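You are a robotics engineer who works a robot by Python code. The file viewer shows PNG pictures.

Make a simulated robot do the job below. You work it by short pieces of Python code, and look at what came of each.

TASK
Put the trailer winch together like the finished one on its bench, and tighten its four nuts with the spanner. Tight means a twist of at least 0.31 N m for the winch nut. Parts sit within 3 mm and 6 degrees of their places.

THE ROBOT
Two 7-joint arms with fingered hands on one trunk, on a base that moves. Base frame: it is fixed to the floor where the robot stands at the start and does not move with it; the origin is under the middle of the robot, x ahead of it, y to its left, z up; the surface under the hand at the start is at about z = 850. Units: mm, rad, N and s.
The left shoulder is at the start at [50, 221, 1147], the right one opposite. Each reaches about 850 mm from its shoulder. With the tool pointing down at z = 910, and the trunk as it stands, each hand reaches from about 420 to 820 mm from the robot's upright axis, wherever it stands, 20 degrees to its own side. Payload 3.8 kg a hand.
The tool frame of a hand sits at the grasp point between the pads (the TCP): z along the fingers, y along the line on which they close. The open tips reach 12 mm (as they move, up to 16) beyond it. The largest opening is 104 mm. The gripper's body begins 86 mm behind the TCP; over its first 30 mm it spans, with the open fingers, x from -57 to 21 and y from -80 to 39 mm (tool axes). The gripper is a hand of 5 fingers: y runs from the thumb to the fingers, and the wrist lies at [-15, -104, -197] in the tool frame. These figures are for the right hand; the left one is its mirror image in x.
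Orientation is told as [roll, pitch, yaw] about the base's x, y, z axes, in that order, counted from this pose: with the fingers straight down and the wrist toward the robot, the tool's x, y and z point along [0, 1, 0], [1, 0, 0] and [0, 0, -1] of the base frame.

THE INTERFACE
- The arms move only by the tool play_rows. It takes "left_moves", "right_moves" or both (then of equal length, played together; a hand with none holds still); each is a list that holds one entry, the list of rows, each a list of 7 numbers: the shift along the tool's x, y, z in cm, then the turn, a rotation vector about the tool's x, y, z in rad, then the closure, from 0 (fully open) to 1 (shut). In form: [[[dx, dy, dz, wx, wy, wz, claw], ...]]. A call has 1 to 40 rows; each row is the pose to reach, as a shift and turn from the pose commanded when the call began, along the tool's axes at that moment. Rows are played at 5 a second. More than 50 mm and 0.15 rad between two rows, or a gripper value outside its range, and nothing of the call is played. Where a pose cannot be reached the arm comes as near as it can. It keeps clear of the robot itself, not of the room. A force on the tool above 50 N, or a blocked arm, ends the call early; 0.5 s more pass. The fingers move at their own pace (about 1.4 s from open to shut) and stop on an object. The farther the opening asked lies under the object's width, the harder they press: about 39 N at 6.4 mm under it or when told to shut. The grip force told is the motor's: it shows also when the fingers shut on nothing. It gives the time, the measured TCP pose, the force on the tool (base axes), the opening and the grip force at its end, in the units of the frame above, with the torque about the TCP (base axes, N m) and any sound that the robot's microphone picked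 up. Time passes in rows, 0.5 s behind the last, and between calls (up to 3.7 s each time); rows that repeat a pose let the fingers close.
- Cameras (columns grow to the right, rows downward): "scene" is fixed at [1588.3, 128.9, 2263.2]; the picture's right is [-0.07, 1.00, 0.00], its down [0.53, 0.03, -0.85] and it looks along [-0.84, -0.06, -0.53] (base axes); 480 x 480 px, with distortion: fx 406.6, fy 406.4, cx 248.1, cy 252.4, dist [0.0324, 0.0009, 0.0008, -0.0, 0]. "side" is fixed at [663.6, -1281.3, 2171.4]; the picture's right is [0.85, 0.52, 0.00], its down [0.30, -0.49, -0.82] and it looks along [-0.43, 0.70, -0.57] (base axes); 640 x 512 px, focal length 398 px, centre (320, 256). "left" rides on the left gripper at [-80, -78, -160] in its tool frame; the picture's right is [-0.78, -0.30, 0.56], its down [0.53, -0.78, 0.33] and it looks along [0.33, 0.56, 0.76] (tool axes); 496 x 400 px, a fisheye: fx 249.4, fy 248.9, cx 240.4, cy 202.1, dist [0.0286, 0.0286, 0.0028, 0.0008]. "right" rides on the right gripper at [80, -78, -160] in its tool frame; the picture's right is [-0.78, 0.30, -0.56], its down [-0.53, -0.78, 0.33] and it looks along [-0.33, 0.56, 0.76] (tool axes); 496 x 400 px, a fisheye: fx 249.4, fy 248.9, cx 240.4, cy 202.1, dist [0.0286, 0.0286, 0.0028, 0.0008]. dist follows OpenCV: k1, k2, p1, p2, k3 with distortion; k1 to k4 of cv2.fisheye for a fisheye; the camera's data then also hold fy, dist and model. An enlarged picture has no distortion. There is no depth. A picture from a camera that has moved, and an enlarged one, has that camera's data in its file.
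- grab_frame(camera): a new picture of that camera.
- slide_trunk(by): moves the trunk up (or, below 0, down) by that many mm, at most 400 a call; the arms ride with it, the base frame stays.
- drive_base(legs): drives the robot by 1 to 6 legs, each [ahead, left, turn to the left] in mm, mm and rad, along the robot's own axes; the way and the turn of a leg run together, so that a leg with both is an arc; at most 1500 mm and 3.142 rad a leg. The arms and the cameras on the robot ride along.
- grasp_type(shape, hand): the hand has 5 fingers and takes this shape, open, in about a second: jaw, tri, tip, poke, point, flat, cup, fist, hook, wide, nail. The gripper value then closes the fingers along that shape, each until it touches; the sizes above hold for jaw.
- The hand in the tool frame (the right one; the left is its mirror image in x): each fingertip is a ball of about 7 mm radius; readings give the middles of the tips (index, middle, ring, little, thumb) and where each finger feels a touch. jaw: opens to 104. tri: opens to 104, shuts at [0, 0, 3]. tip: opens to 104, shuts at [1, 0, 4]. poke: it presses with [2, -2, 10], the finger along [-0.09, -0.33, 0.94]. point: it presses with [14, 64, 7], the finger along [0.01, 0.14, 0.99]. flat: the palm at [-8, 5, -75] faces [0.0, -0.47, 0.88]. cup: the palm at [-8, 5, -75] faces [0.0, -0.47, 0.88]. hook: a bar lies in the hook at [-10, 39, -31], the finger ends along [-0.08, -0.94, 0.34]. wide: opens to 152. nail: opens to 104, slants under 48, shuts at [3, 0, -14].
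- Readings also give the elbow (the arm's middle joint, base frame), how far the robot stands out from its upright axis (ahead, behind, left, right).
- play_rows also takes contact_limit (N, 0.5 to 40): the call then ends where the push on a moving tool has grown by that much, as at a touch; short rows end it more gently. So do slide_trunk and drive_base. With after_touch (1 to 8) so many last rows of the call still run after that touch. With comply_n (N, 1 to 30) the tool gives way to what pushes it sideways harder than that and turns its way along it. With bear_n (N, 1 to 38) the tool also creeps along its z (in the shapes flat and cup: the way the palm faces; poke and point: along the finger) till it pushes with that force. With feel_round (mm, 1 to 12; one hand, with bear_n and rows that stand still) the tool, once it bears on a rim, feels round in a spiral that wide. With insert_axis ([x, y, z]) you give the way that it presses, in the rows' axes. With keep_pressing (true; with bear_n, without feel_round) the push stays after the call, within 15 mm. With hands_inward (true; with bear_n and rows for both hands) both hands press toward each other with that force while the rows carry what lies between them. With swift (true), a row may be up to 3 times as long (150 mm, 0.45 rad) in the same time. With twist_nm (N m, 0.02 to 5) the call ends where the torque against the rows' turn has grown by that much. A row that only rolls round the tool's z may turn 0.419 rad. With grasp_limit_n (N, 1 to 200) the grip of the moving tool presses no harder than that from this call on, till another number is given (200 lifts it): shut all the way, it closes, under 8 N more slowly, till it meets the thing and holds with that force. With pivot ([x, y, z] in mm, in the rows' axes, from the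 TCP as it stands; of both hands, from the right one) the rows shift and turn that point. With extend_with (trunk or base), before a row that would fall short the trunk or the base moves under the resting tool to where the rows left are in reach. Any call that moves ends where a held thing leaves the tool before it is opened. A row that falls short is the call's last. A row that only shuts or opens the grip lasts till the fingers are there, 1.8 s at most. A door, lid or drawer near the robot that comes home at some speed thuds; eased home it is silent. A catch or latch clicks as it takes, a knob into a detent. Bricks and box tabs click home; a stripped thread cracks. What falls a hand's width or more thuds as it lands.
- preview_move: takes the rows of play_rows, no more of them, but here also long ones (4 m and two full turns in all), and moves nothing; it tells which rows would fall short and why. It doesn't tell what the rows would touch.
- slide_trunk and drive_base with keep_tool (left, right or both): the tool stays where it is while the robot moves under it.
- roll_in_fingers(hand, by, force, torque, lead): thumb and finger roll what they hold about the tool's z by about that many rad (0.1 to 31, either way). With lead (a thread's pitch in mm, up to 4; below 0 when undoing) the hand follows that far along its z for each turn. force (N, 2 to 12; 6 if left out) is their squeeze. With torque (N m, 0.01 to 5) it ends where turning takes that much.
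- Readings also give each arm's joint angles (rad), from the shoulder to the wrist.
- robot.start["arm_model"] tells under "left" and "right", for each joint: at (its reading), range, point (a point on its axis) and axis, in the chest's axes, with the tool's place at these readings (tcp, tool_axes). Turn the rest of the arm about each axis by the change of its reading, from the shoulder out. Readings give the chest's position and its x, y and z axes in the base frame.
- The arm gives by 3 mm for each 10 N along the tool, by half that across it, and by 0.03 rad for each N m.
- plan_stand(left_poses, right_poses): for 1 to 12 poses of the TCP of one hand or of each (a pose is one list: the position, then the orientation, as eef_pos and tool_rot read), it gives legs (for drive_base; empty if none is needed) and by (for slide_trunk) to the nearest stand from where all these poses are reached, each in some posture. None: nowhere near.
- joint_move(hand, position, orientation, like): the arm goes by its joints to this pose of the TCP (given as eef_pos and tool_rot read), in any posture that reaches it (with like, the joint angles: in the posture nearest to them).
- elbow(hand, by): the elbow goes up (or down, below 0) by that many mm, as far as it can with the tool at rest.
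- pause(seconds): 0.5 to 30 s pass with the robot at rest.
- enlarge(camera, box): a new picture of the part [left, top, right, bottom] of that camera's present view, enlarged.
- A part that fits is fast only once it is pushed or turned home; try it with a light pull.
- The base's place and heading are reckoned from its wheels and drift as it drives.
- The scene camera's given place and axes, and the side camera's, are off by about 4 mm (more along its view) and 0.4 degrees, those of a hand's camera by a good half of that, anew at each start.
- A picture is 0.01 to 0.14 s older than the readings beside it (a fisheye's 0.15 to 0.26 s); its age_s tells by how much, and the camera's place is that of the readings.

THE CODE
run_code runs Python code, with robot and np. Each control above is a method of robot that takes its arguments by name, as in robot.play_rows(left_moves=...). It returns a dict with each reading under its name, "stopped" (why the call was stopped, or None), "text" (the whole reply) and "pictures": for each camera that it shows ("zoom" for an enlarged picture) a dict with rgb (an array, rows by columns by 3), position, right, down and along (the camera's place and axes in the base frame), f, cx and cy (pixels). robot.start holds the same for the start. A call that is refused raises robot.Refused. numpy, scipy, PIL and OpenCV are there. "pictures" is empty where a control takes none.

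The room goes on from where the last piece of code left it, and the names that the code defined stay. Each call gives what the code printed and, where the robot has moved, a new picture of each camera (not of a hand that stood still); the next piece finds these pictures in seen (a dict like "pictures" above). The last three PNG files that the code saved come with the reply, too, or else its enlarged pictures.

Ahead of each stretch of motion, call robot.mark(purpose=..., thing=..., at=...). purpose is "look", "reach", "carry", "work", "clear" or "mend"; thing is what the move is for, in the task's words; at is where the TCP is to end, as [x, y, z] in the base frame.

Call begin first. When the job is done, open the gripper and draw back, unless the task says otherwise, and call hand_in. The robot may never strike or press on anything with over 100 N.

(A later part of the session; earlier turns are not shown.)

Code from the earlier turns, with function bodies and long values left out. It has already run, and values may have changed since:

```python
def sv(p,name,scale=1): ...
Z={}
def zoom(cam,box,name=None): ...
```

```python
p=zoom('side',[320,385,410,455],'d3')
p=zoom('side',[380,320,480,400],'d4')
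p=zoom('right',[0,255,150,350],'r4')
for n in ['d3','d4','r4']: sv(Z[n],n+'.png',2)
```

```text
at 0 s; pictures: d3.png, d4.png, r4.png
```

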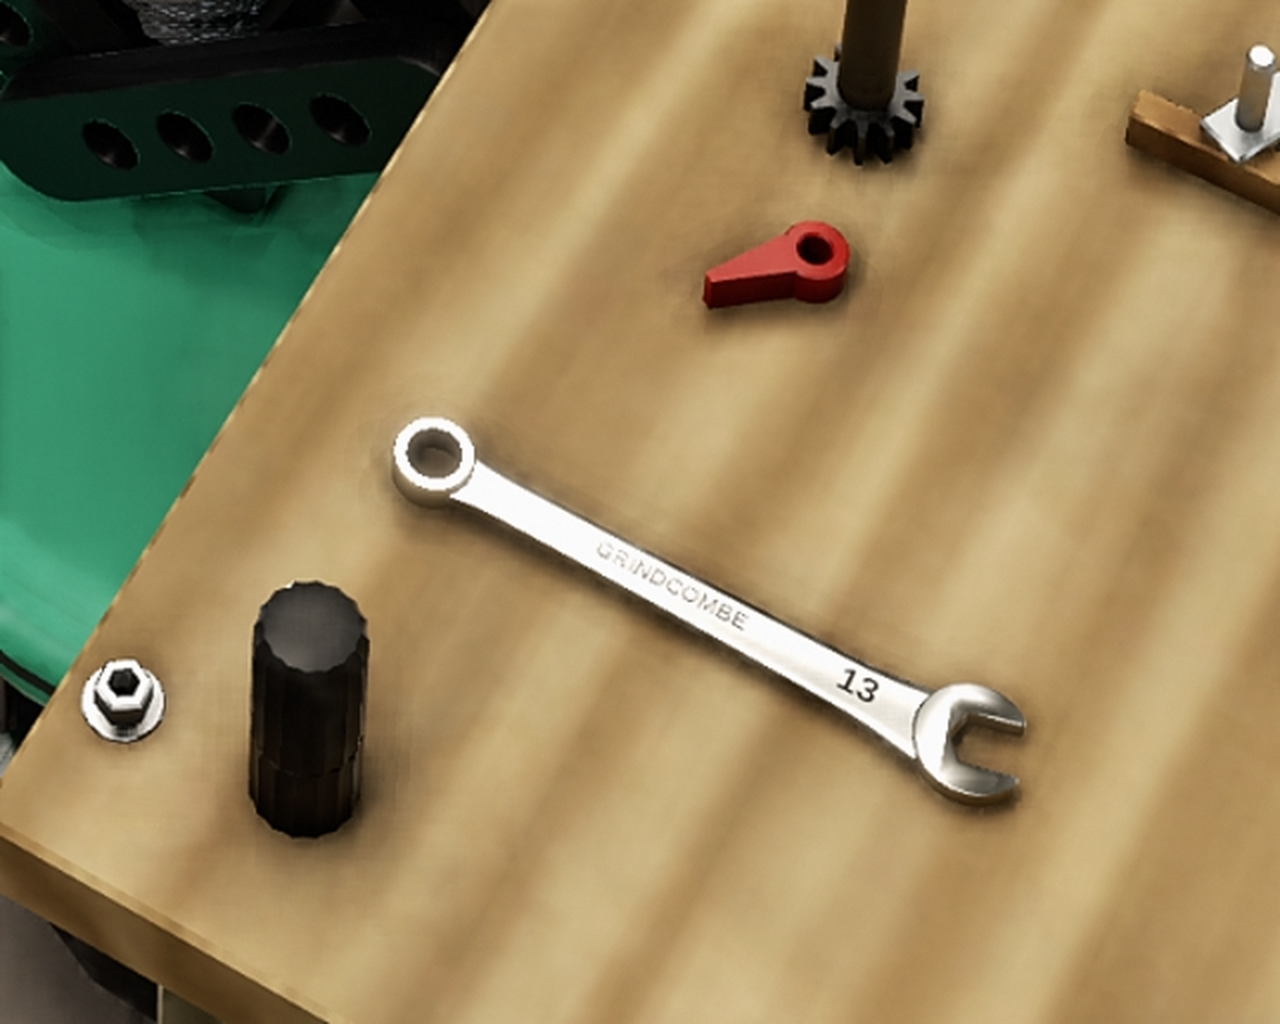

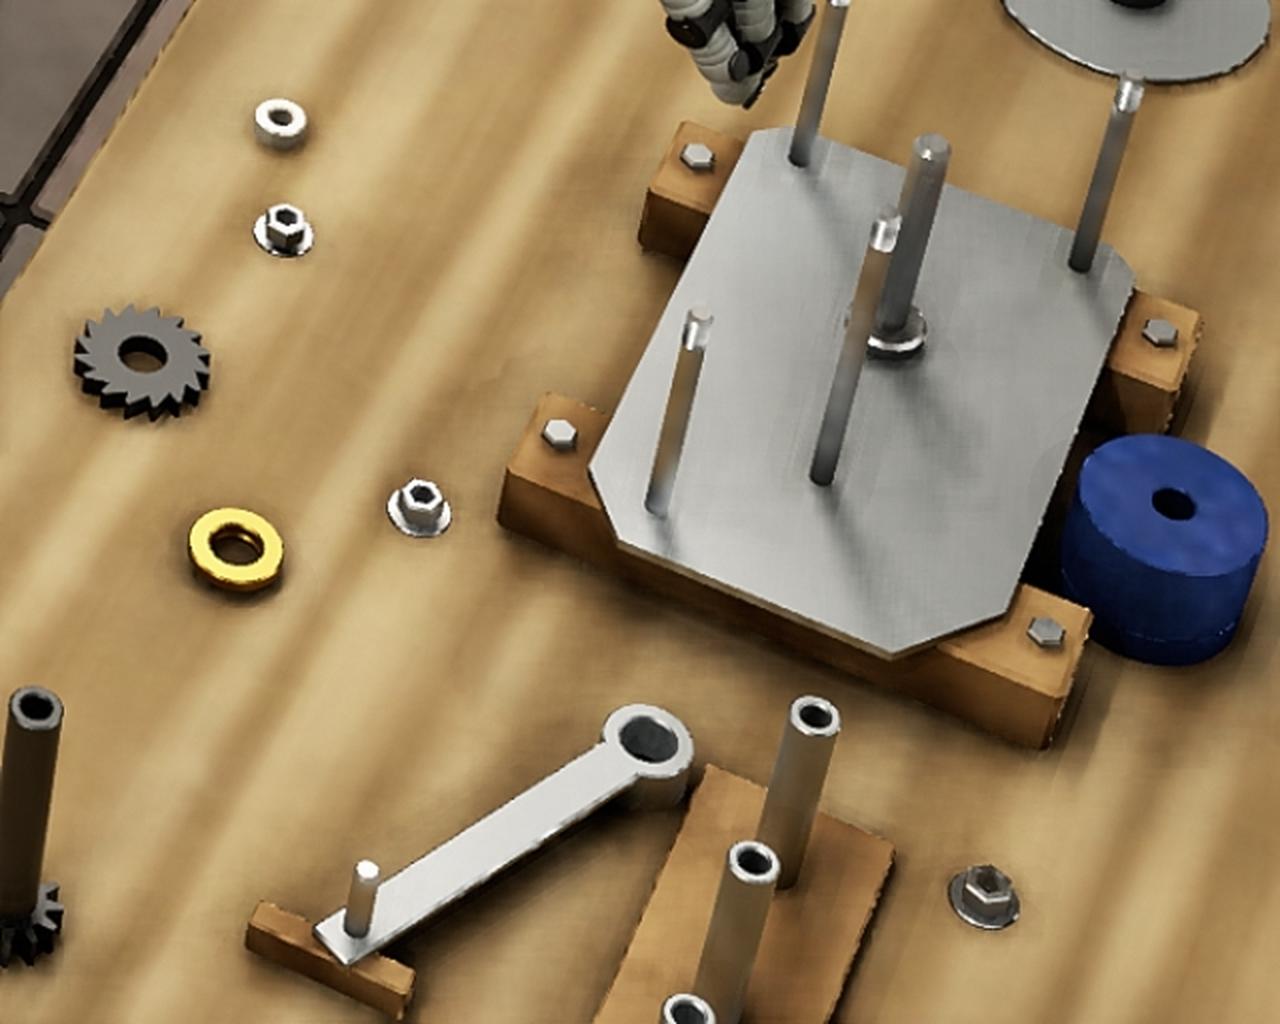

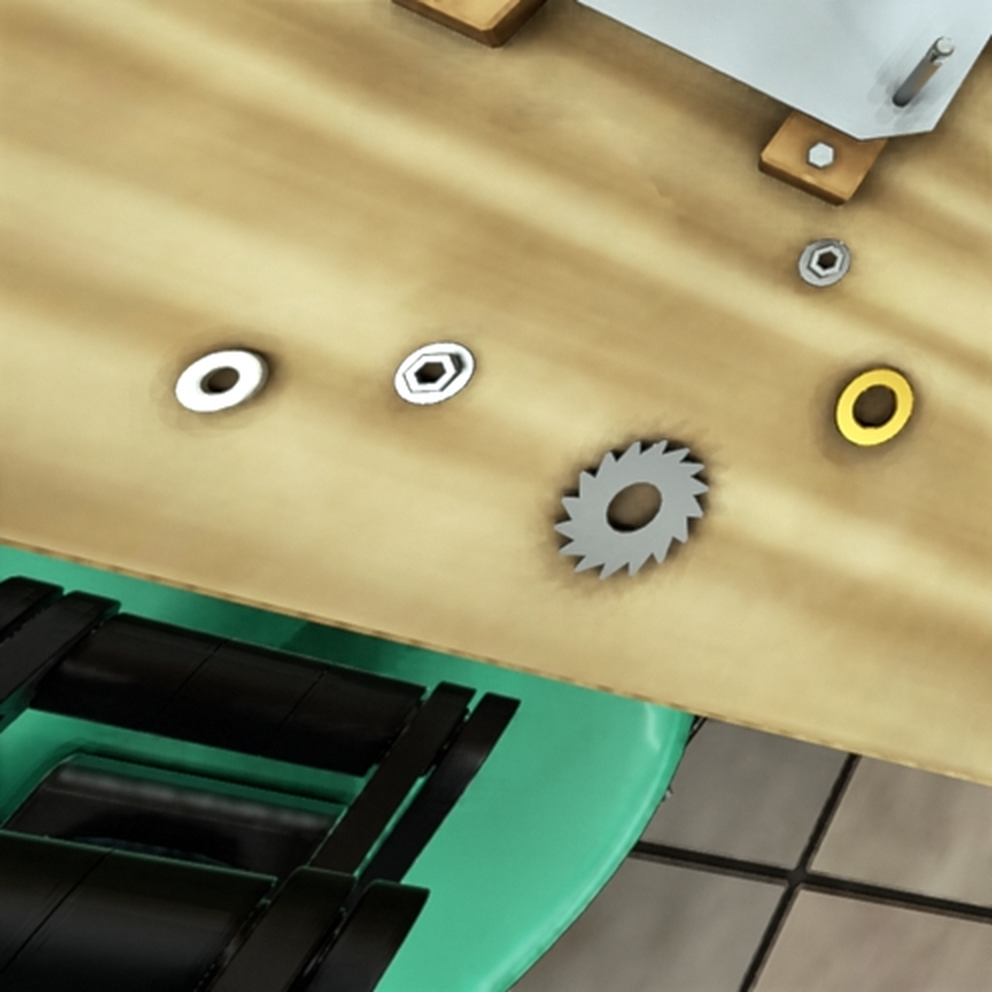

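```python
import time, pickle
src = r'''
import numpy as np, cv2
from PIL import Image, ImageDraw
from scipy.spatial.transform import Rotation as Rot
from scipy.optimize import least_squares
np.set_printoptions(precision=2,suppress=True,linewidth=160)
A=lambda *a: np.array(a[0] if len(a)==1 else a,float)
R0=np.array([[0,1,0],[1,0,0],[0,0,-1.]]).T
def rpy2R(r): return Rot.from_euler('xyz',r).as_matrix()@R0
def R2rpy(R): return Rot.from_matrix(R@R0.T).as_euler('xyz')
def camR(p): return np.array([p['right'],p['down'],p['along']],float)
def proj(p,X):
    X=np.atleast_2d(np.array(X,float)); c=(X-p['position'])@camR(p).T
    f=p['f']; fy=p.get('fy',f)
    if p.get('model')=='fisheye':
        r=np.hypot(c[:,0],c[:,1]); th=np.arctan2(r,c[:,2]); k=p['dist']
        td=th*(1+k[0]*th**2+k[1]*th**4+k[2]*th**6+k[3]*th**8); s=td/np.maximum(r,1e-9)
        x,y=c[:,0]*s,c[:,1]*s
    else:
        x,y=c[:,0]/c[:,2],c[:,1]/c[:,2]
        if p.get('dist') is not None:
            k=p['dist']; r2=x*x+y*y; q=1+k[0]*r2+k[1]*r2**2+k[4]*r2**3
            x,y=x*q+2*k[2]*x*y+k[3]*(r2+2*x*x), y*q+k[2]*(r2+2*y*y)+2*k[3]*x*y
    return np.stack([f*x+p['cx'],fy*y+p['cy']],1)
def ray(p,u,v):
    f=p['f']; fy=p.get('fy',f); x=(u-p['cx'])/f; y=(v-p['cy'])/fy
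    if p.get('model')=='fisheye':
        td=np.hypot(x,y); th=td; k=p['dist']
        for i in range(30): th=td/(1+k[0]*th**2+k[1]*th**4+k[2]*th**6+k[3]*th**8)
        d=np.array([x/td*np.sin(th),y/td*np.sin(th),np.cos(th)])
    else:
        if p.get('dist') is not None:
            q=cv2.undistortPoints(np.array([[[x,y]]],float),np.eye(3),np.array(p['dist'],float))[0,0]; x,y=q
        d=np.array([x,y,1.])
    d=np.linalg.solve(camR(p),d); return d/np.linalg.norm(d)
def onz(p,u,v,z):
    d=ray(p,u,v); o=np.array(p['position'],float); return o+d*(z-o[2])/d[2]
def tri(obs):
    M=np.zeros((3,3)); b=np.zeros(3)
    for p,u,v in obs:
        d=ray(p,u,v); P=np.eye(3)-np.outer(d,d); M+=P; b+=P@p['position']
    X=np.linalg.solve(M,b)
    e=[np.linalg.norm(np.cross(X-p['position'],ray(p,u,v))) for p,u,v in obs]
    return X,np.array(e)
'''
open('geo.py','w').write(src); exec(src)
P0=robot.start['pictures']
for k in P0: print(k,{a:b for a,b in P0[k].items() if a!='rgb'})
print({a:b for a,b in Z['r2'].items() if a!='rgb'})
h=lambda n,u,v:(Z[n],(u+.5)/2-.5,(v+.5)/2-.5)
print(tri([h('r2',507,369),h('l3',287,291),h('d4',932,147)]))
print(tri([h('r2',412,167),h('l3',95,286),h('d4',1132,78)]))
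print(tri([h('r2',179,346),h('l3',219,447)]))
print(tri([h('r2',714,446),h('l3',474,174),h('d4',888,212)]))
print(tri([h('r2',734,628),h('l3',663,226),h('d4',700,315)]))
print(tri([h('r2',709,350),h('l3',215,171),h('d4',1173,503)]))
print(tri([h('r4',220,380),h('l3',604,796),h('d4',281,118)]))
print(tri([h('r4',432,373),h('l3',691,708),h('d4',286,214)]))
```

```text
scene {'position': array([1588.3,  128.9, 2263.2]), 'right': array([-0.07,  1.  ,  0.  ]), 'down': array([ 0.53,  0.03, -0.85]), 'along': array([-0.84, -0.06, -0.53]), 'f': 406.6, 'cx': 248.1, 'cy': 252.4, 'fy': 406.4, 'dist': array([ 0.03,  0.  ,  0.  , -0.  ,  0.  ]), 'model': 'radial', 'age_s': 0.067}
right {'position': array([ 351.9,  -94.3, 1323.7]), 'right': array([ 0.3 , -0.78,  0.56]), 'down': array([-0.78, -0.54, -0.33]), 'along': array([ 0.56, -0.34, -0.76]), 'f': 249.4, 'cx': 240.4, 'cy': 202.1, 'fy': 248.9, 'dist': array([0.03, 0.03, 0.  , 0.  ]), 'model': 'fisheye', 'age_s': 0.164}
left {'position': array([ 416.6,   99.3, 1391. ]), 'right': array([-0.3 , -0.78, -0.56]), 'down': array([-0.78,  0.53, -0.33]), 'along': array([ 0.56,  0.33, -0.76]), 'f': 249.4, 'cx': 240.4, 'cy': 202.1, 'fy': 248.9, 'dist': array([0.03, 0.03, 0.  , 0.  ]), 'model': 'fisheye', 'age_s': 0.228}
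side {'position': array([  663.6, -1281.3,  2171.4]), 'right': array([0.85, 0.52, 0.  ]), 'down': array([ 0.3 , -0.49, -0.82]), 'along': array([-0.43,  0.7 , -0.57]), 'f': 397.5, 'cx': 320.0, 'cy': 256.0, 'age_s': 0.08}
{'position': array([ 351.9,  -94.3, 1323.7]), 'right': array([ 0.3 , -0.78,  0.56]), 'down': array([-0.78, -0.54, -0.33]), 'along': array([ 0.56, -0.34, -0.76]), 'f': 471.9, 'cx': 572.9, 'cy': 282.0, 'age_s': 0.164}
(array([520.9 ,   6.44, 974.16]), array([2.26, 1.8 , 1.75]))
(array([567.89,  71.43, 974.32]), array([2.13, 2.31, 1.97]))
(array([473.27,  70.62, 969.56]), array([0.95, 0.95]))
(array([ 520.72,  -63.62, 1006.87]), array([2.24, 1.95, 1.99]))
(array([ 479.58, -103.15,  974.62]), array([2.15, 1.88, 1.64]))
(array([621.77, -26.1 , 896.63]), array([2.09, 2.14, 2.17]))
(array([305.11,  23.56, 859.81]), array([2.61, 2.16, 1.16]))
(array([325.27, -23.12, 863.58]), array([3.04, 2.43, 1.19]))
at 0 s; pictures: none, as the robot has not moved
```

```python
src2=r'''
def sv(p,name,scale=1):
    im=Image.fromarray(p['rgb'] if isinstance(p,dict) else p)
    if scale!=1: im=im.resize((int(im.width*scale),int(im.height*scale)),Image.LANCZOS)
    im.save(name)
def ortho(p,c,z,half,n=900,grid=10,gain=1.0):
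    """top view (x up, y left) of plane z around c"""
    s=2*half/n; ii=(np.arange(n)-(n-1)/2)*s
    Xx=c[0]-ii[:,None]+0*ii[None,:]; Yy=c[1]-ii[None,:]+0*ii[:,None]
    uv=proj(p,np.stack([Xx.ravel(),Yy.ravel(),np.full(n*n,z)],1)).astype(np.float32)
    im=cv2.remap(p['rgb'],uv[:,0].reshape(n,n),uv[:,1].reshape(n,n),cv2.INTER_CUBIC)
    if gain!=1: im=(255*(im/255.)**(1/gain)).astype(np.uint8)
    im=np.ascontiguousarray(im)
    if grid:
        ov=im.copy()
        for g in np.arange(np.ceil((c[0]-half)/grid)*grid,c[0]+half,grid):
            r=int(round((c[0]-g)/s+(n-1)/2)); cv2.line(ov,(0,r),(n,r),(0,255,255),1); cv2.putText(im,'%g'%g,(2,r-2),0,0.4,(255,0,0),1); cv2.putText(ov,'%g'%g,(2,r-2),0,0.4,(255,0,0),1)
        for g in np.arange(np.ceil((c[1]-half)/grid)*grid,c[1]+half,grid):
            r=int(round((c[1]-g)/s+(n-1)/2)); cv2.line(ov,(r,0),(r,n),(0,255,255),1); cv2.putText(im,'%g'%g,(r+2,12),0,0.4,(255,0,0),1); cv2.putText(ov,'%g'%g,(r+2,12),0,0.4,(255,0,0),1)
        im=cv2.addWeighted(im,0.7,ov,0.3,0)
    return im
'''
open('geo.py','a').write(src2); exec(src2)
zoom('scene',[185,350,265,440],'a1'); zoom('scene',[95,340,195,440],'a2'); zoom('scene',[280,350,385,455],'a3')
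for n in ['a1','a2','a3']: sv(Z[n],n+'.png',2)
```

```text
at 0 s; pictures: a1.png, a2.png, a3.png
```

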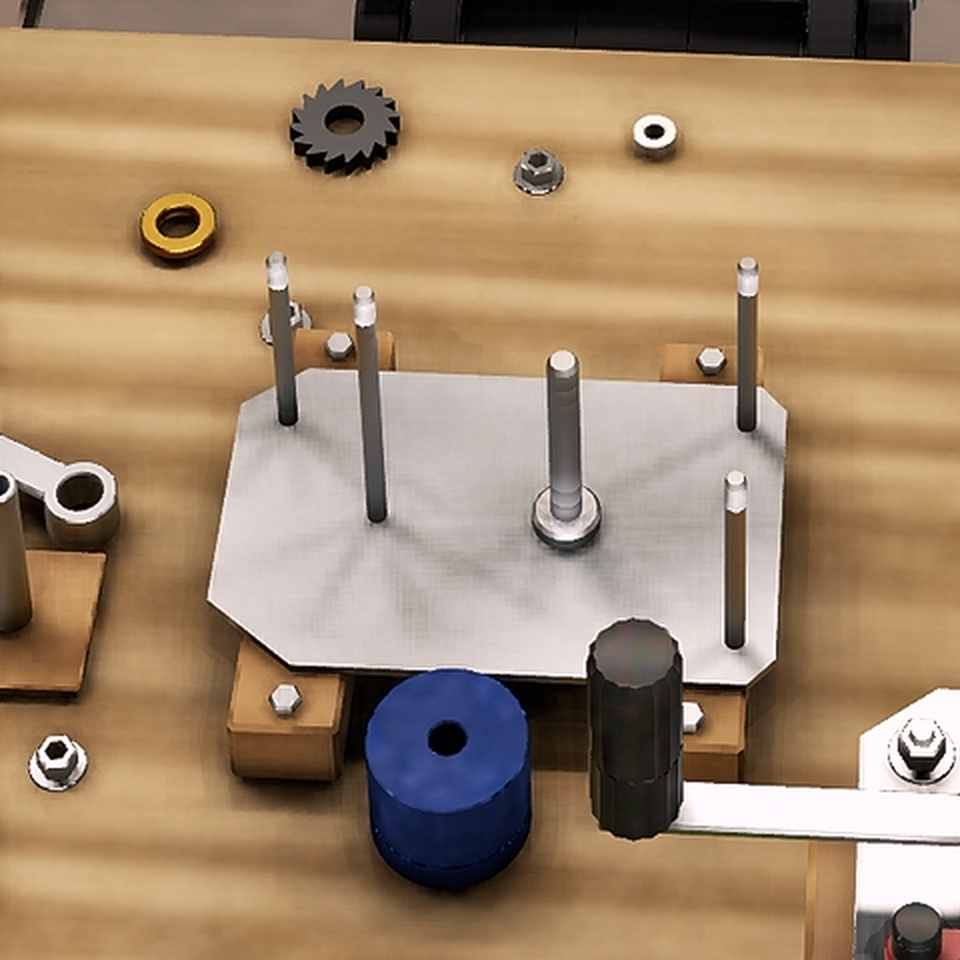

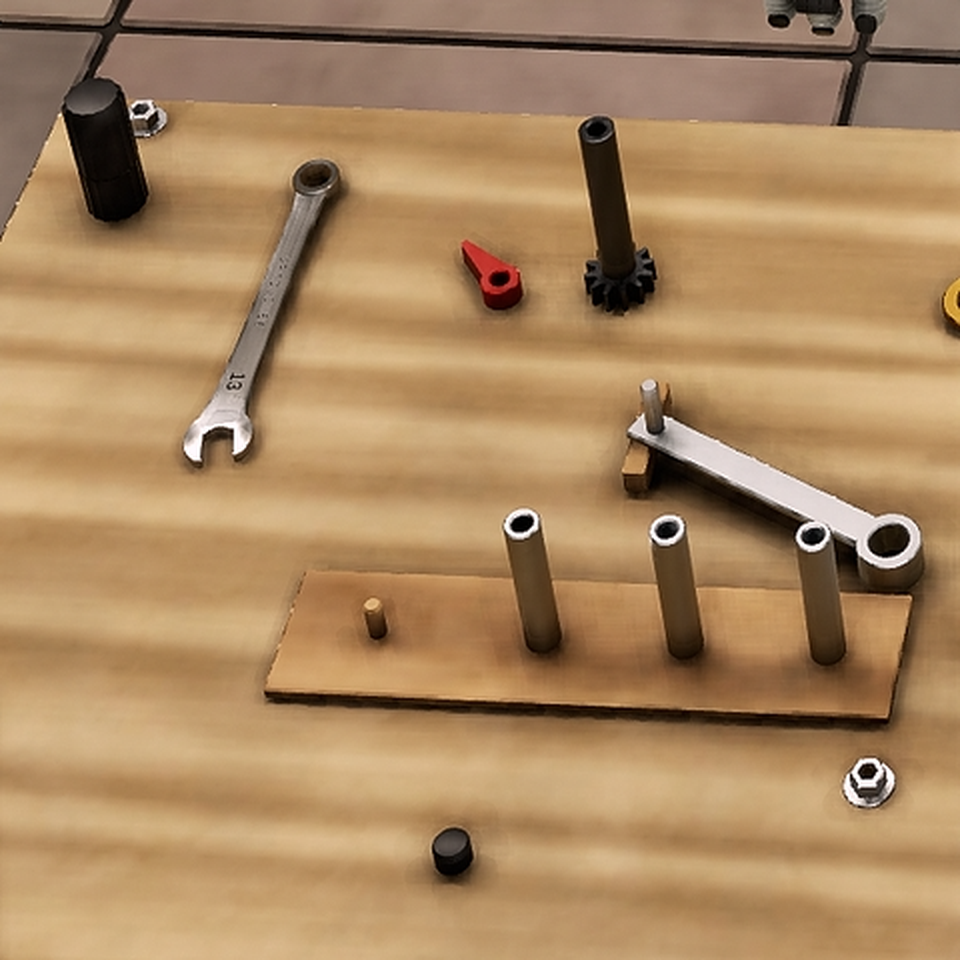

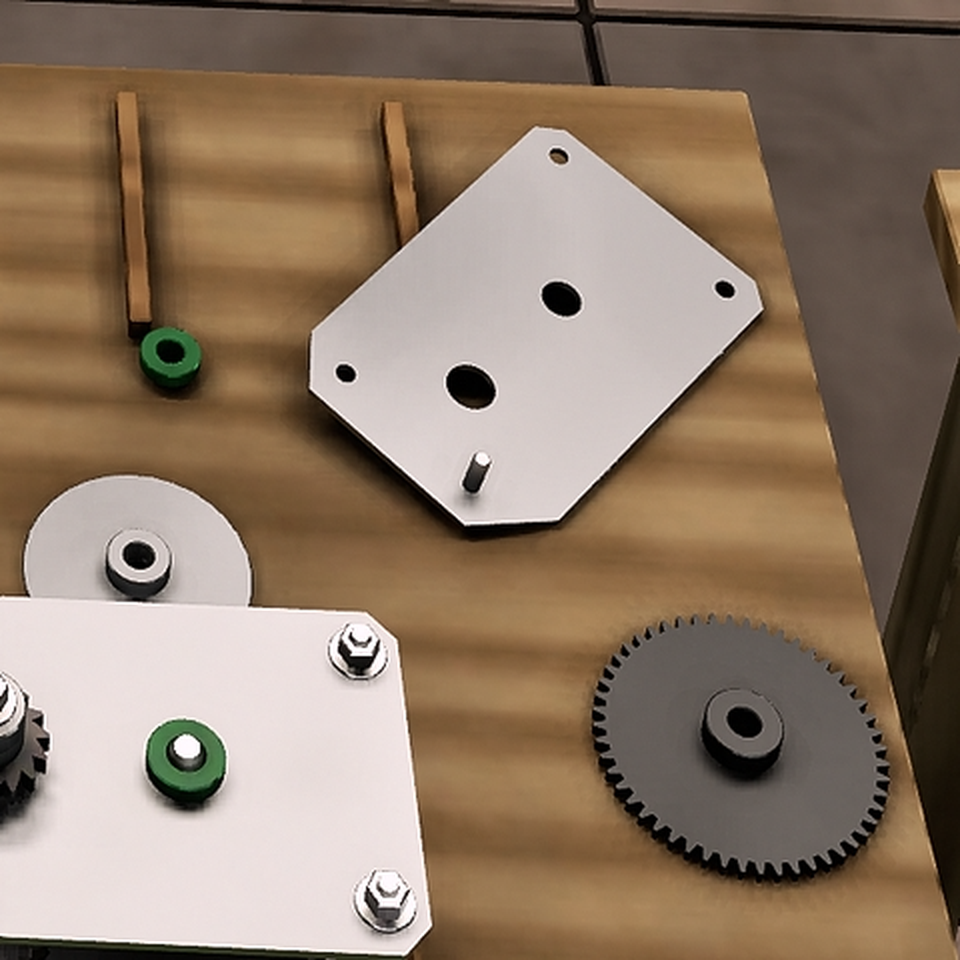

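```python
OB={
'axle':dict(r2=(507,369),l3=(287,291),d4=(932,147),a1=(563,359)),
'sFL':dict(r2=(412,167),l3=(95,286),d4=(1132,78),a1=(736,478),d2=(617,880)),
'sNL':dict(r2=(179,346),l3=(219,447),a1=(748,263),d2=(297,763),l2=(955,93)),
'pin':dict(r2=(714,446),l3=(474,174),d4=(888,212),a1=(364,293)),
'sNR':dict(r2=(734,628),l3=(663,226),d4=(700,315),a1=(276,258),r4=(944,46)),
'drum':dict(r2=(709,350),l3=(215,171),d4=(1173,503),a1=(447,738)),
'washer':dict(r4=(220,380),l3=(604,796),d4=(281,118),a1=(654,131)),
'nutA':dict(r4=(432,373),l3=(691,708),d4=(286,214),a1=(539,159)),
'nutB':dict(r2=(609,857),l3=(749,426),d4=(422,492),r4=(827,260)),
'nutC':dict(r2=(923,555),l3=(485,66),d4=(990,878),a2=(868,770),r3=(341,74)),
'nutD':dict(r3=(727,965),d3=(125,680),a2=(144,110)),
'ratchet':dict(r4=(634,506),d4=(143,352),a1=(344,119)),
'ybush':dict(r4=(875,406),d4=(236,545),a1=(178,221),r3=(94,500)),
'crank':dict(r2=(856,720),l3=(708,180),d4=(648,738),a2=(888,539),r3=(277,232)),
'crankpin':dict(r3=(438,415),d4=(367,869),a2=(649,385),d3=(1261,54)),
'sp1':dict(r3=(391,145),l3=(711,22),d4=(815,716),a2=(814,537)),
'sp2':dict(r3=(484,202),d4=(754,860),a2=(667,529)),
'sp3':dict(r3=(570,253),d4=(688,1010),a2=(522,523)),
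'pinion':dict(r3=(497,668),d4=(36,707),a2=(597,128)),
'pawl':dict(d3=(815,247),a2=(500,277)),
'grip':dict(r3=(820,888),d3=(311,625),a2=(93,96)),
'ring':dict(r3=(611,837),d3=(433,453),a2=(317,176)),
'cap':dict(r3=(563,152),a2=(452,842)),
'flange':dict(l2=(477,163),d2=(621,755),a3=(139,555)),
'gbush':dict(l2=(553,422),d2=(305,609),a3=(170,351)),
'pA':dict(a3=(558,155),d2=(148,184),l2=(283,882)),
'pB':dict(a3=(724,289),d2=(366,170),l2=(138,730)),
'pC':dict(a3=(345,372),d2=(418,477),l2=(383,450)),
'pG':dict(a3=(561,298),d2=(350,282),l2=(247,649)),
'pY':dict(a3=(471,386),d2=(457,400),l2=(290,491)),
'pP':dict(a3=(483,458),d2=(608,421)),
'gear':dict(a3=(742,720),d2=(1000,404)),
'b1':dict(r2=(207,556),l3=(292,515),d4=(697,155),a1=(711,359)),
'b2':dict(r2=(602,743),l3=(622,378),d4=(560,432),a1=(339,344)),
'b3':dict(r2=(793,465),l3=(346,144),d4=(1046,631),a1=(285,698)),
'b4':dict(r2=(502,283),l3=(108,279),d4=(1160,332)),
'sNLb':dict(r2=(232,467),d4=(799,160),a1=(746,425)),
'sFLb':dict(r2=(418,304),d4=(1079,264),a1=(734,641)),
'pinb':dict(r2=(659,562),d4=(821,479),a1=(377,515),l3=(420,272)),
'sNRb':dict(r2=(688,685),d4=(656,508),a1=(288,419),l3=(582,296)),
'Faxle':dict(l1=(55,700),s1=(806,349)),
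'Fpin':dict(s1=(455,234),l1=(262,333)),
'FsNR':dict(s1=(257,139),l1=(655,447),r1=(688,352)),
'Fcap':dict(s1=(248,424),l1=(470,138)),
}
cam_of=lambda n:{'r':'right','l':'left','d':'side','a':'scene','s':'scene'}[n[0]]
cams=['scene','side','left','right']
def corr(p,d):
    q=dict(p); Rm=camR(p); U,_,Vt=np.linalg.svd(Rm); Rm=U@Vt
    q['position']=np.array(p['position'])+Rm.T@d[:3]
    Rn=Rot.from_rotvec(d[3:]).as_matrix()@Rm
    q['right'],q['down'],q['along']=Rn; return q
names=list(OB)
X0=np.array([tri([h(n,*uv) for n,uv in OB[k].items()])[0] for k in names])
sig={'scene':[4,4,6,.007,.007,.007],'side':[4,4,6,.007,.007,.007],'left':[2,2,3,.004,.004,.004],'right':[2,2,3,.004,.004,.004]}
def res(x):
    D={c:x[6*i:6*i+6] for i,c in enumerate(cams)}; X=x[24:].reshape(-1,3); r=[]
    C={n:corr(Z[n],D[cam_of(n)]) for n in Z}
    for k,Xk in zip(names,X):
        for n,uv in OB[k].items():
            r+=list((proj(C[n],Xk)[0]-h(n,*uv)[1:])/0.7)
    for c in cams: r+=list(D[c]/sig[c])
    return np.array(r)
s=least_squares(res,np.r_[np.zeros(24),X0.ravel()],loss='soft_l1',x_scale='jac')
D0={c:s.x[6*i:6*i+6] for i,c in enumerate(cams)}
for c in cams: print(c,D0[c][:3],np.degrees(D0[c][3:]))
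W0=dict(zip(names,s.x[24:].reshape(-1,3)))
for k in names: print(k,W0[k])
print(np.sqrt(np.mean(s.fun**2)),np.abs(s.fun).max())
```

```text
scene [-2.05  1.79  4.15] [ 0.33 -0.39 -0.08]
side [ 0.31  2.37 -6.59] [0.04 0.14 0.03]
left [-0.18 -0.14 -0.44] [-0.1   0.02  0.2 ]
right [-0.73 -0.36 -2.55] [ 0.01 -0.13  0.11]
axle [521.42   5.93 971.6 ]
sFL [568.53  71.45 971.58]
sNL [472.59  70.52 972.11]
pin [ 521.85  -64.77 1003.74]
sNR [ 480.4  -104.69  971.16]
drum [623.35 -27.   893.36]
washer [304.16  22.74 854.99]
nutA [324.59 -24.02 858.18]
nutB [ 409.58 -117.28  858.13]
nutC [ 611.64 -170.97  858.64]
nutD [ 273.91 -588.15  856.3 ]
ratchet [ 306.5  -107.38  856.62]
ybush [ 365.06 -168.    856.05]
crank [ 506.5  -181.37  866.7 ]
crankpin [ 453.92 -293.9   893.57]
sp1 [ 553.96 -199.31  927.62]
sp2 [ 554.36 -259.1   927.76]
sp3 [ 554.57 -318.71  928.21]
pinion [ 359.51 -334.33  949.16]
pawl [ 369.21 -387.53  860.03]
grip [ 322.64 -584.26  915.92]
ring [ 309.93 -492.07  855.72]
cap [ 653.27 -330.07  857.56]
flange [545.21 254.77 862.04]
gbush [433.88 273.21 860.15]
pA [314.51 464.08 869.99]
pB [378.5  534.78 855.82]
pC [448.34 351.09 869.13]
pG [394.56 456.05 862.36]
pY [447.34 408.57 862.68]
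pP [498.36 406.21 877.39]
gear [614.2  500.55 868.06]
b1 [441.94  55.33 881.17]
b2 [443.6  -90.05 881.26]
b3 [602.04 -88.21 881.15]
b4 [600.47  56.85 881.25]
sNLb [473.11  70.68 882.16]
sFLb [569.28  71.65 882.66]
pinb [522.64 -65.53 882.02]
sNRb [ 480.84 -104.88  881.66]
Faxle [ 779.3   249.27 1072.49]
Fpin [ 779.84  178.33 1104.4 ]
FsNR [ 738.47  138.72 1073.09]
Fcap [ 810.06  138.18 1084.06]
0.4670396963302556 3.0241862977350467
at 0 s; pictures: none, as the robot has not moved
```

```python
DC=dict(D0)
def cur(cam):
    return robot.grab_frame(camera=cam)['pictures'][cam]
r=robot.grab_frame(camera='right'); print(r.keys(), r['pictures'].keys())
def look(cam,X,half,base=None,raw=False):
    p=base or cur(cam); pc=corr(p,DC[cam]); X=A(X)
    Rm=camR(pc); d=X-pc['position']; d/=np.linalg.norm(d)
    a=np.cross(d,Rm[1]); a/=np.linalg.norm(a); b=np.cross(d,a)
    uv=proj(pc,[X+half*a,X-half*a,X+half*b,X-half*b]); H,Wd=p['rgb'].shape[:2]
    box=[max(0,uv[:,0].min()),max(0,uv[:,1].min()),min(Wd,uv[:,0].max()),min(H,uv[:,1].max())]
    z=robot.enlarge(camera=cam,box=[int(round(v)) for v in box])['pictures']['zoom']
    return z if raw else corr(z,DC[cam])
def tile(ims,name,cols=3):
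    hh=max(i.shape[0] for i in ims); ww=max(i.shape[1] for i in ims); rows=(len(ims)+cols-1)//cols
    o=np.zeros((rows*hh,min(cols,len(ims))*ww,3),np.uint8)
    for k,i in enumerate(ims): o[k//cols*hh:k//cols*hh+i.shape[0],k%cols*ww:k%cols*ww+i.shape[1]]=i
    Image.fromarray(o).save(name)
ims=[]
for k,cam,hf in [('washer','right',20),('nutB','right',20),('ratchet','right',30),('ybush','right',25),('gbush','left',25),('drum','right',40),('sp1','right',15),('pinion','right',15),('crank','right',25)]:
    p=look(cam,W0[k],hf*1.3); ims.append(ortho(p,W0[k],W0[k][2],hf,n=420,grid=5))
tile(ims,'t1.png')
p=look('scene',[400,440,862],150); Image.fromarray(ortho(p,[400,440],862,150,n=1000,grid=20)).save('t2.png')
ims=[]
for k,cam,hf,z in [('gear','scene',70,853),('flange','left',55,851),('pawl','side',35,860),('grip','side',25,916)]:
    p=look(cam,W0[k],hf*1.3); ims.append(ortho(p,W0[k],z,hf,n=560,grid=10,gain=1.5))
tile(ims,'t3.png',2)
```

```text
dict_keys(['stopped', 'text', 'taken', 'pictures']) dict_keys(['right'])
at 0 s; pictures: t1.png, t2.png, t3.png
```

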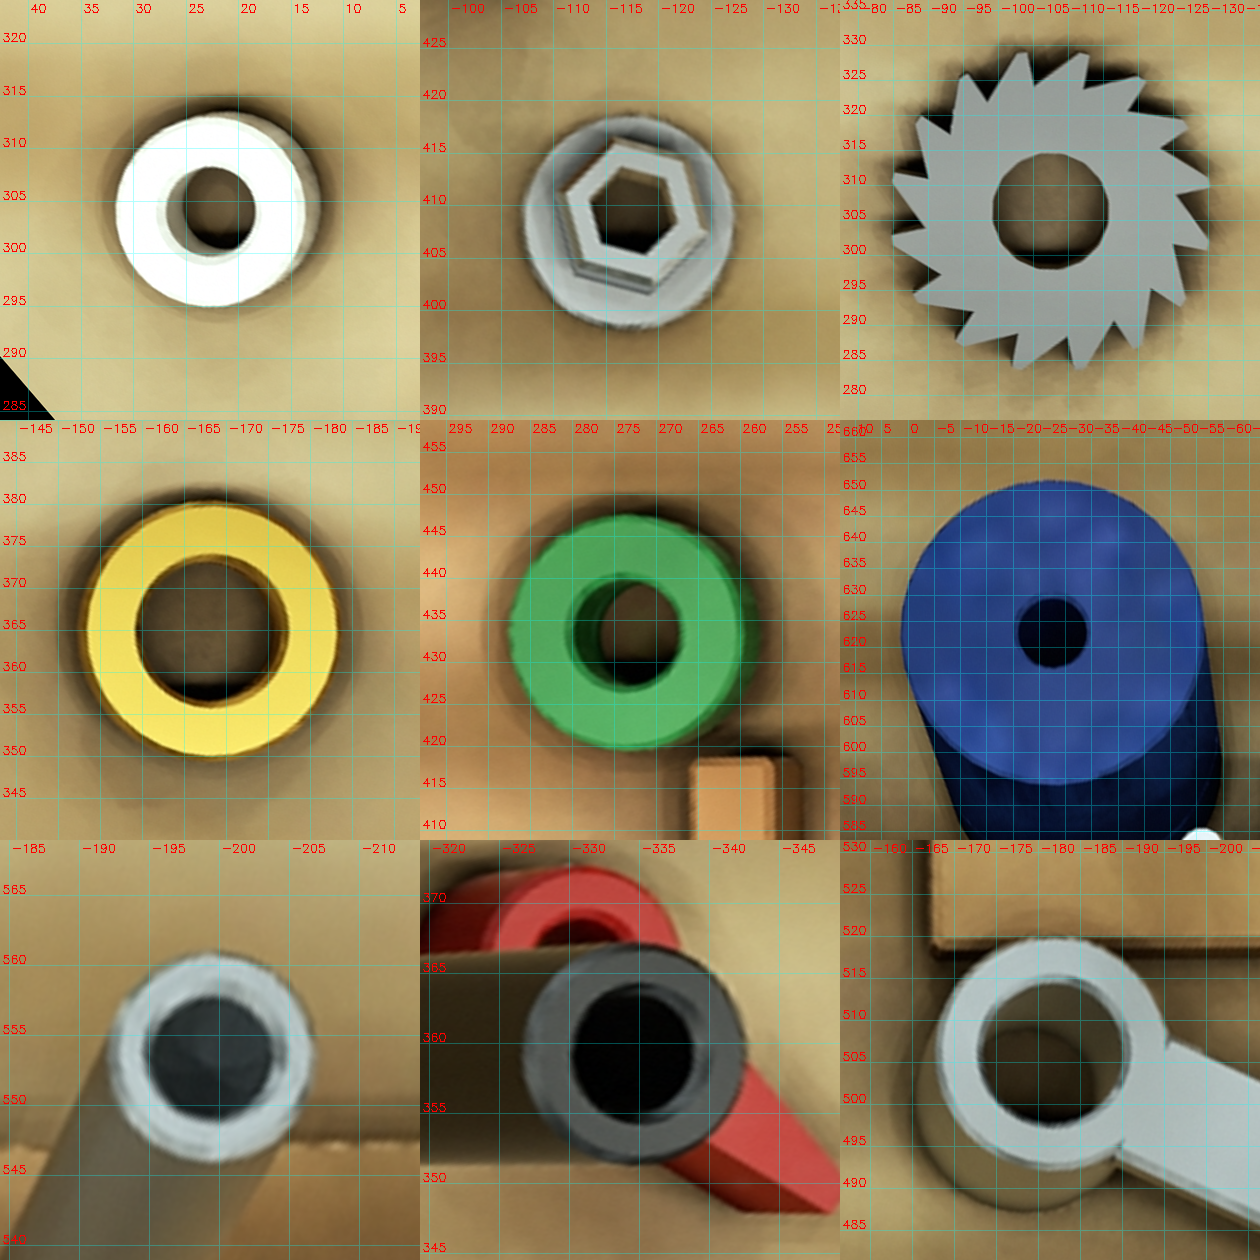

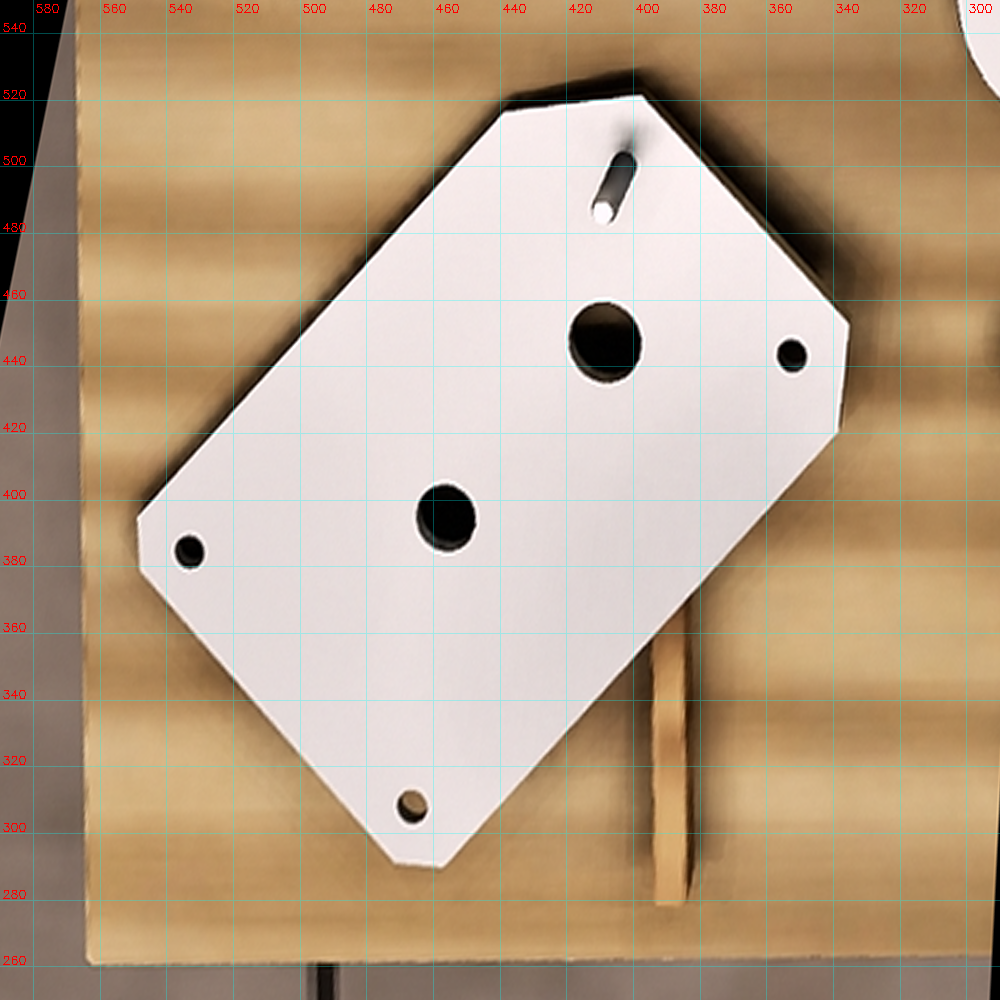

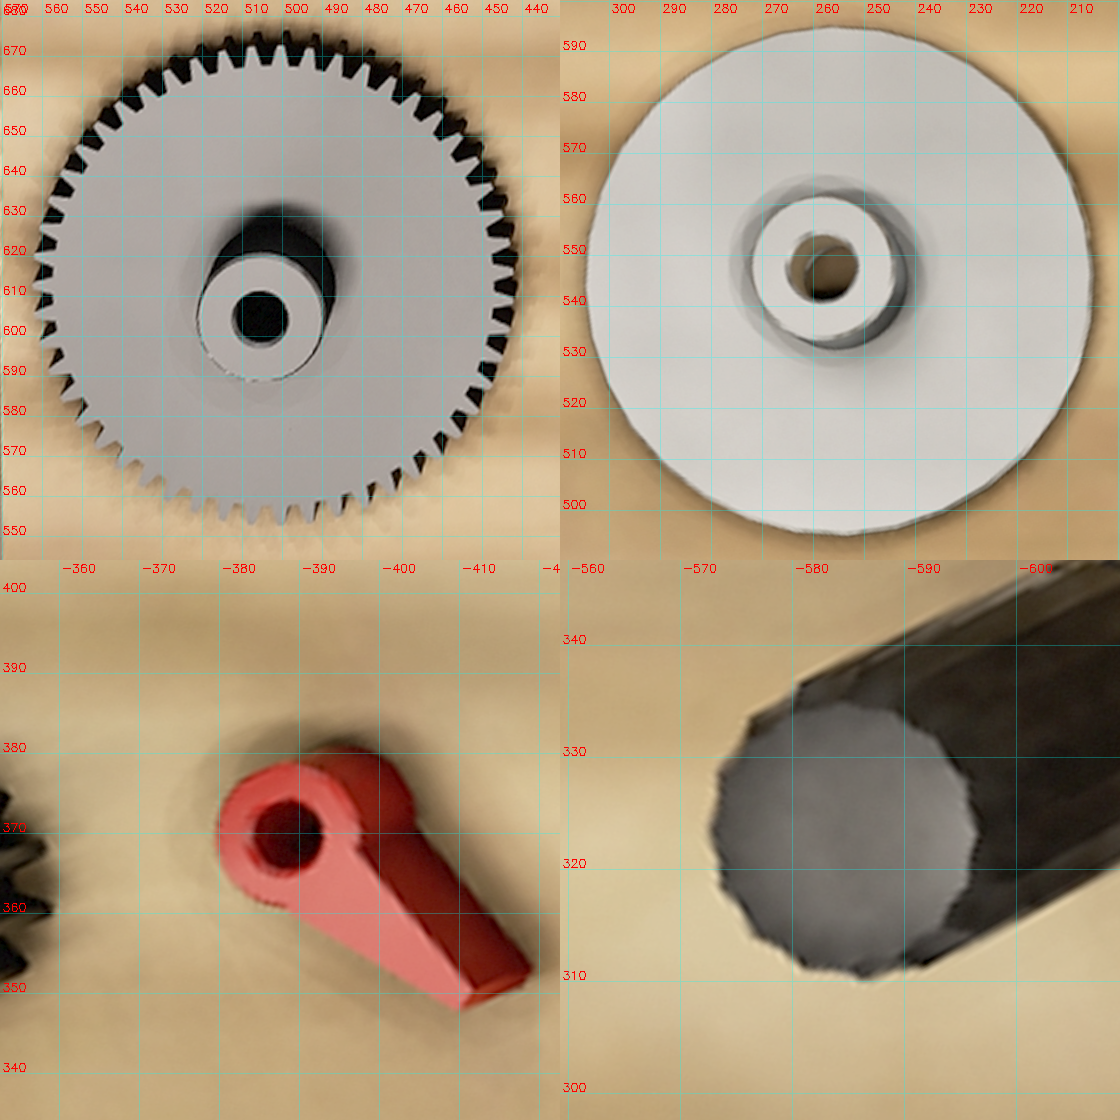

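```python
def ps(p,yaw=0,z=None): return [float(p[0]),float(p[1]),float(z or p[2]),0,0,float(yaw)]
Rp=[ps(W0['nutD'],-0.6),ps(W0['grip'],-0.6),ps(W0['ratchet']),ps(W0['cap'],-0.3),ps(W0['pin'],0,1120),ps(W0['nutA'],0.3),ps(W0['sFL'],0.3),ps(W0['drum'],0.5),ps(W0['pinion'])]
Lp=[ps(W0['gear'],0.4),ps(W0['pG'],0.8),ps(W0['washer'],-0.5),ps(W0['axle'],0,1030),ps(W0['flange'])]
for kw in [dict(right_poses=Rp),dict(left_poses=Lp),dict(left_poses=Lp,right_poses=Rp)]:
    try:
        r=robot.plan_stand(**kw); print(r['text'] if r else r)
    except Exception as e: print('E',e)
print(robot.start['text'])
p=look('right',[520,-20,882],140); Image.fromarray(ortho(p,[520,-20],882,130,n=1040,grid=10)).save('t1.png')
```

```text
legs: [[0.0, 0.0, 0.524]]
by: 200.0
legs: [[0.0, 75.0, 0.0]]
by: 0.0
legs: [[0.0, 75.0, 0.0]]
by: 100.0
time: 0.0
left_eef_pos: [495.7, 179.4, 1230.2]
left_tool_rot: [-0.003, -0.001, 0.0]
left_wrist_force: [0.1, 0.7, -0.6]
left_wrist_torque: [-0.02, -0.04, 0.0]
left_gripper_width: 103.7
left_gripper_force: 0.0
left_shape: jaw
left_fingertips: [[-5.7, 58.5, 3.7], [10.5, 59.0, 4.0], [28.0, 59.5, 0.8], [43.1, 57.8, -18.9], [-0.1, -58.9, 1.6]]
left_joint angles: [1.792, 0.698, -0.785, 1.761, 1.19, -2.011, 0.806]
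left_elbow: [285.0, 392.0, 1187.4]
right_eef_pos: [428.9, -175.4, 1163.7]
right_tool_rot: [0.001, 0.0, -0.001]
right_wrist_force: [-0.1, 0.2, -0.7]
right_wrist_torque: [0.01, -0.03, -0.03]
right_gripper_width: 103.4
right_gripper_force: 0.0
right_shape: jaw
right_fingertips: [[5.8, 57.7, 3.3], [-11.1, 59.9, 3.6], [-28.5, 59.0, 0.1], [-43.2, 57.4, -19.1], [0.1, -59.3, 2.5]]
right_joint angles: [1.604, 0.864, -0.712, 2.147, -1.859, 2.004, -2.129]
right_elbow: [254.6, -429.9, 1146.6]
trunk travel left (down, up): [-225.0, 231.0]
robot x, y, heading: [-0.9, 3.3, 0.007]
stands out: [571.0, 316.0, 473.0, 508.0]
chest position: [10.9, -0.0, 1151.6]
chest axes: [[0.99, 0.0, -0.1411], [0.0, 1.0, 0.0], [0.1411, 0.0, 0.99]]
at 0 s; pictures: scene, side, t1.png
```

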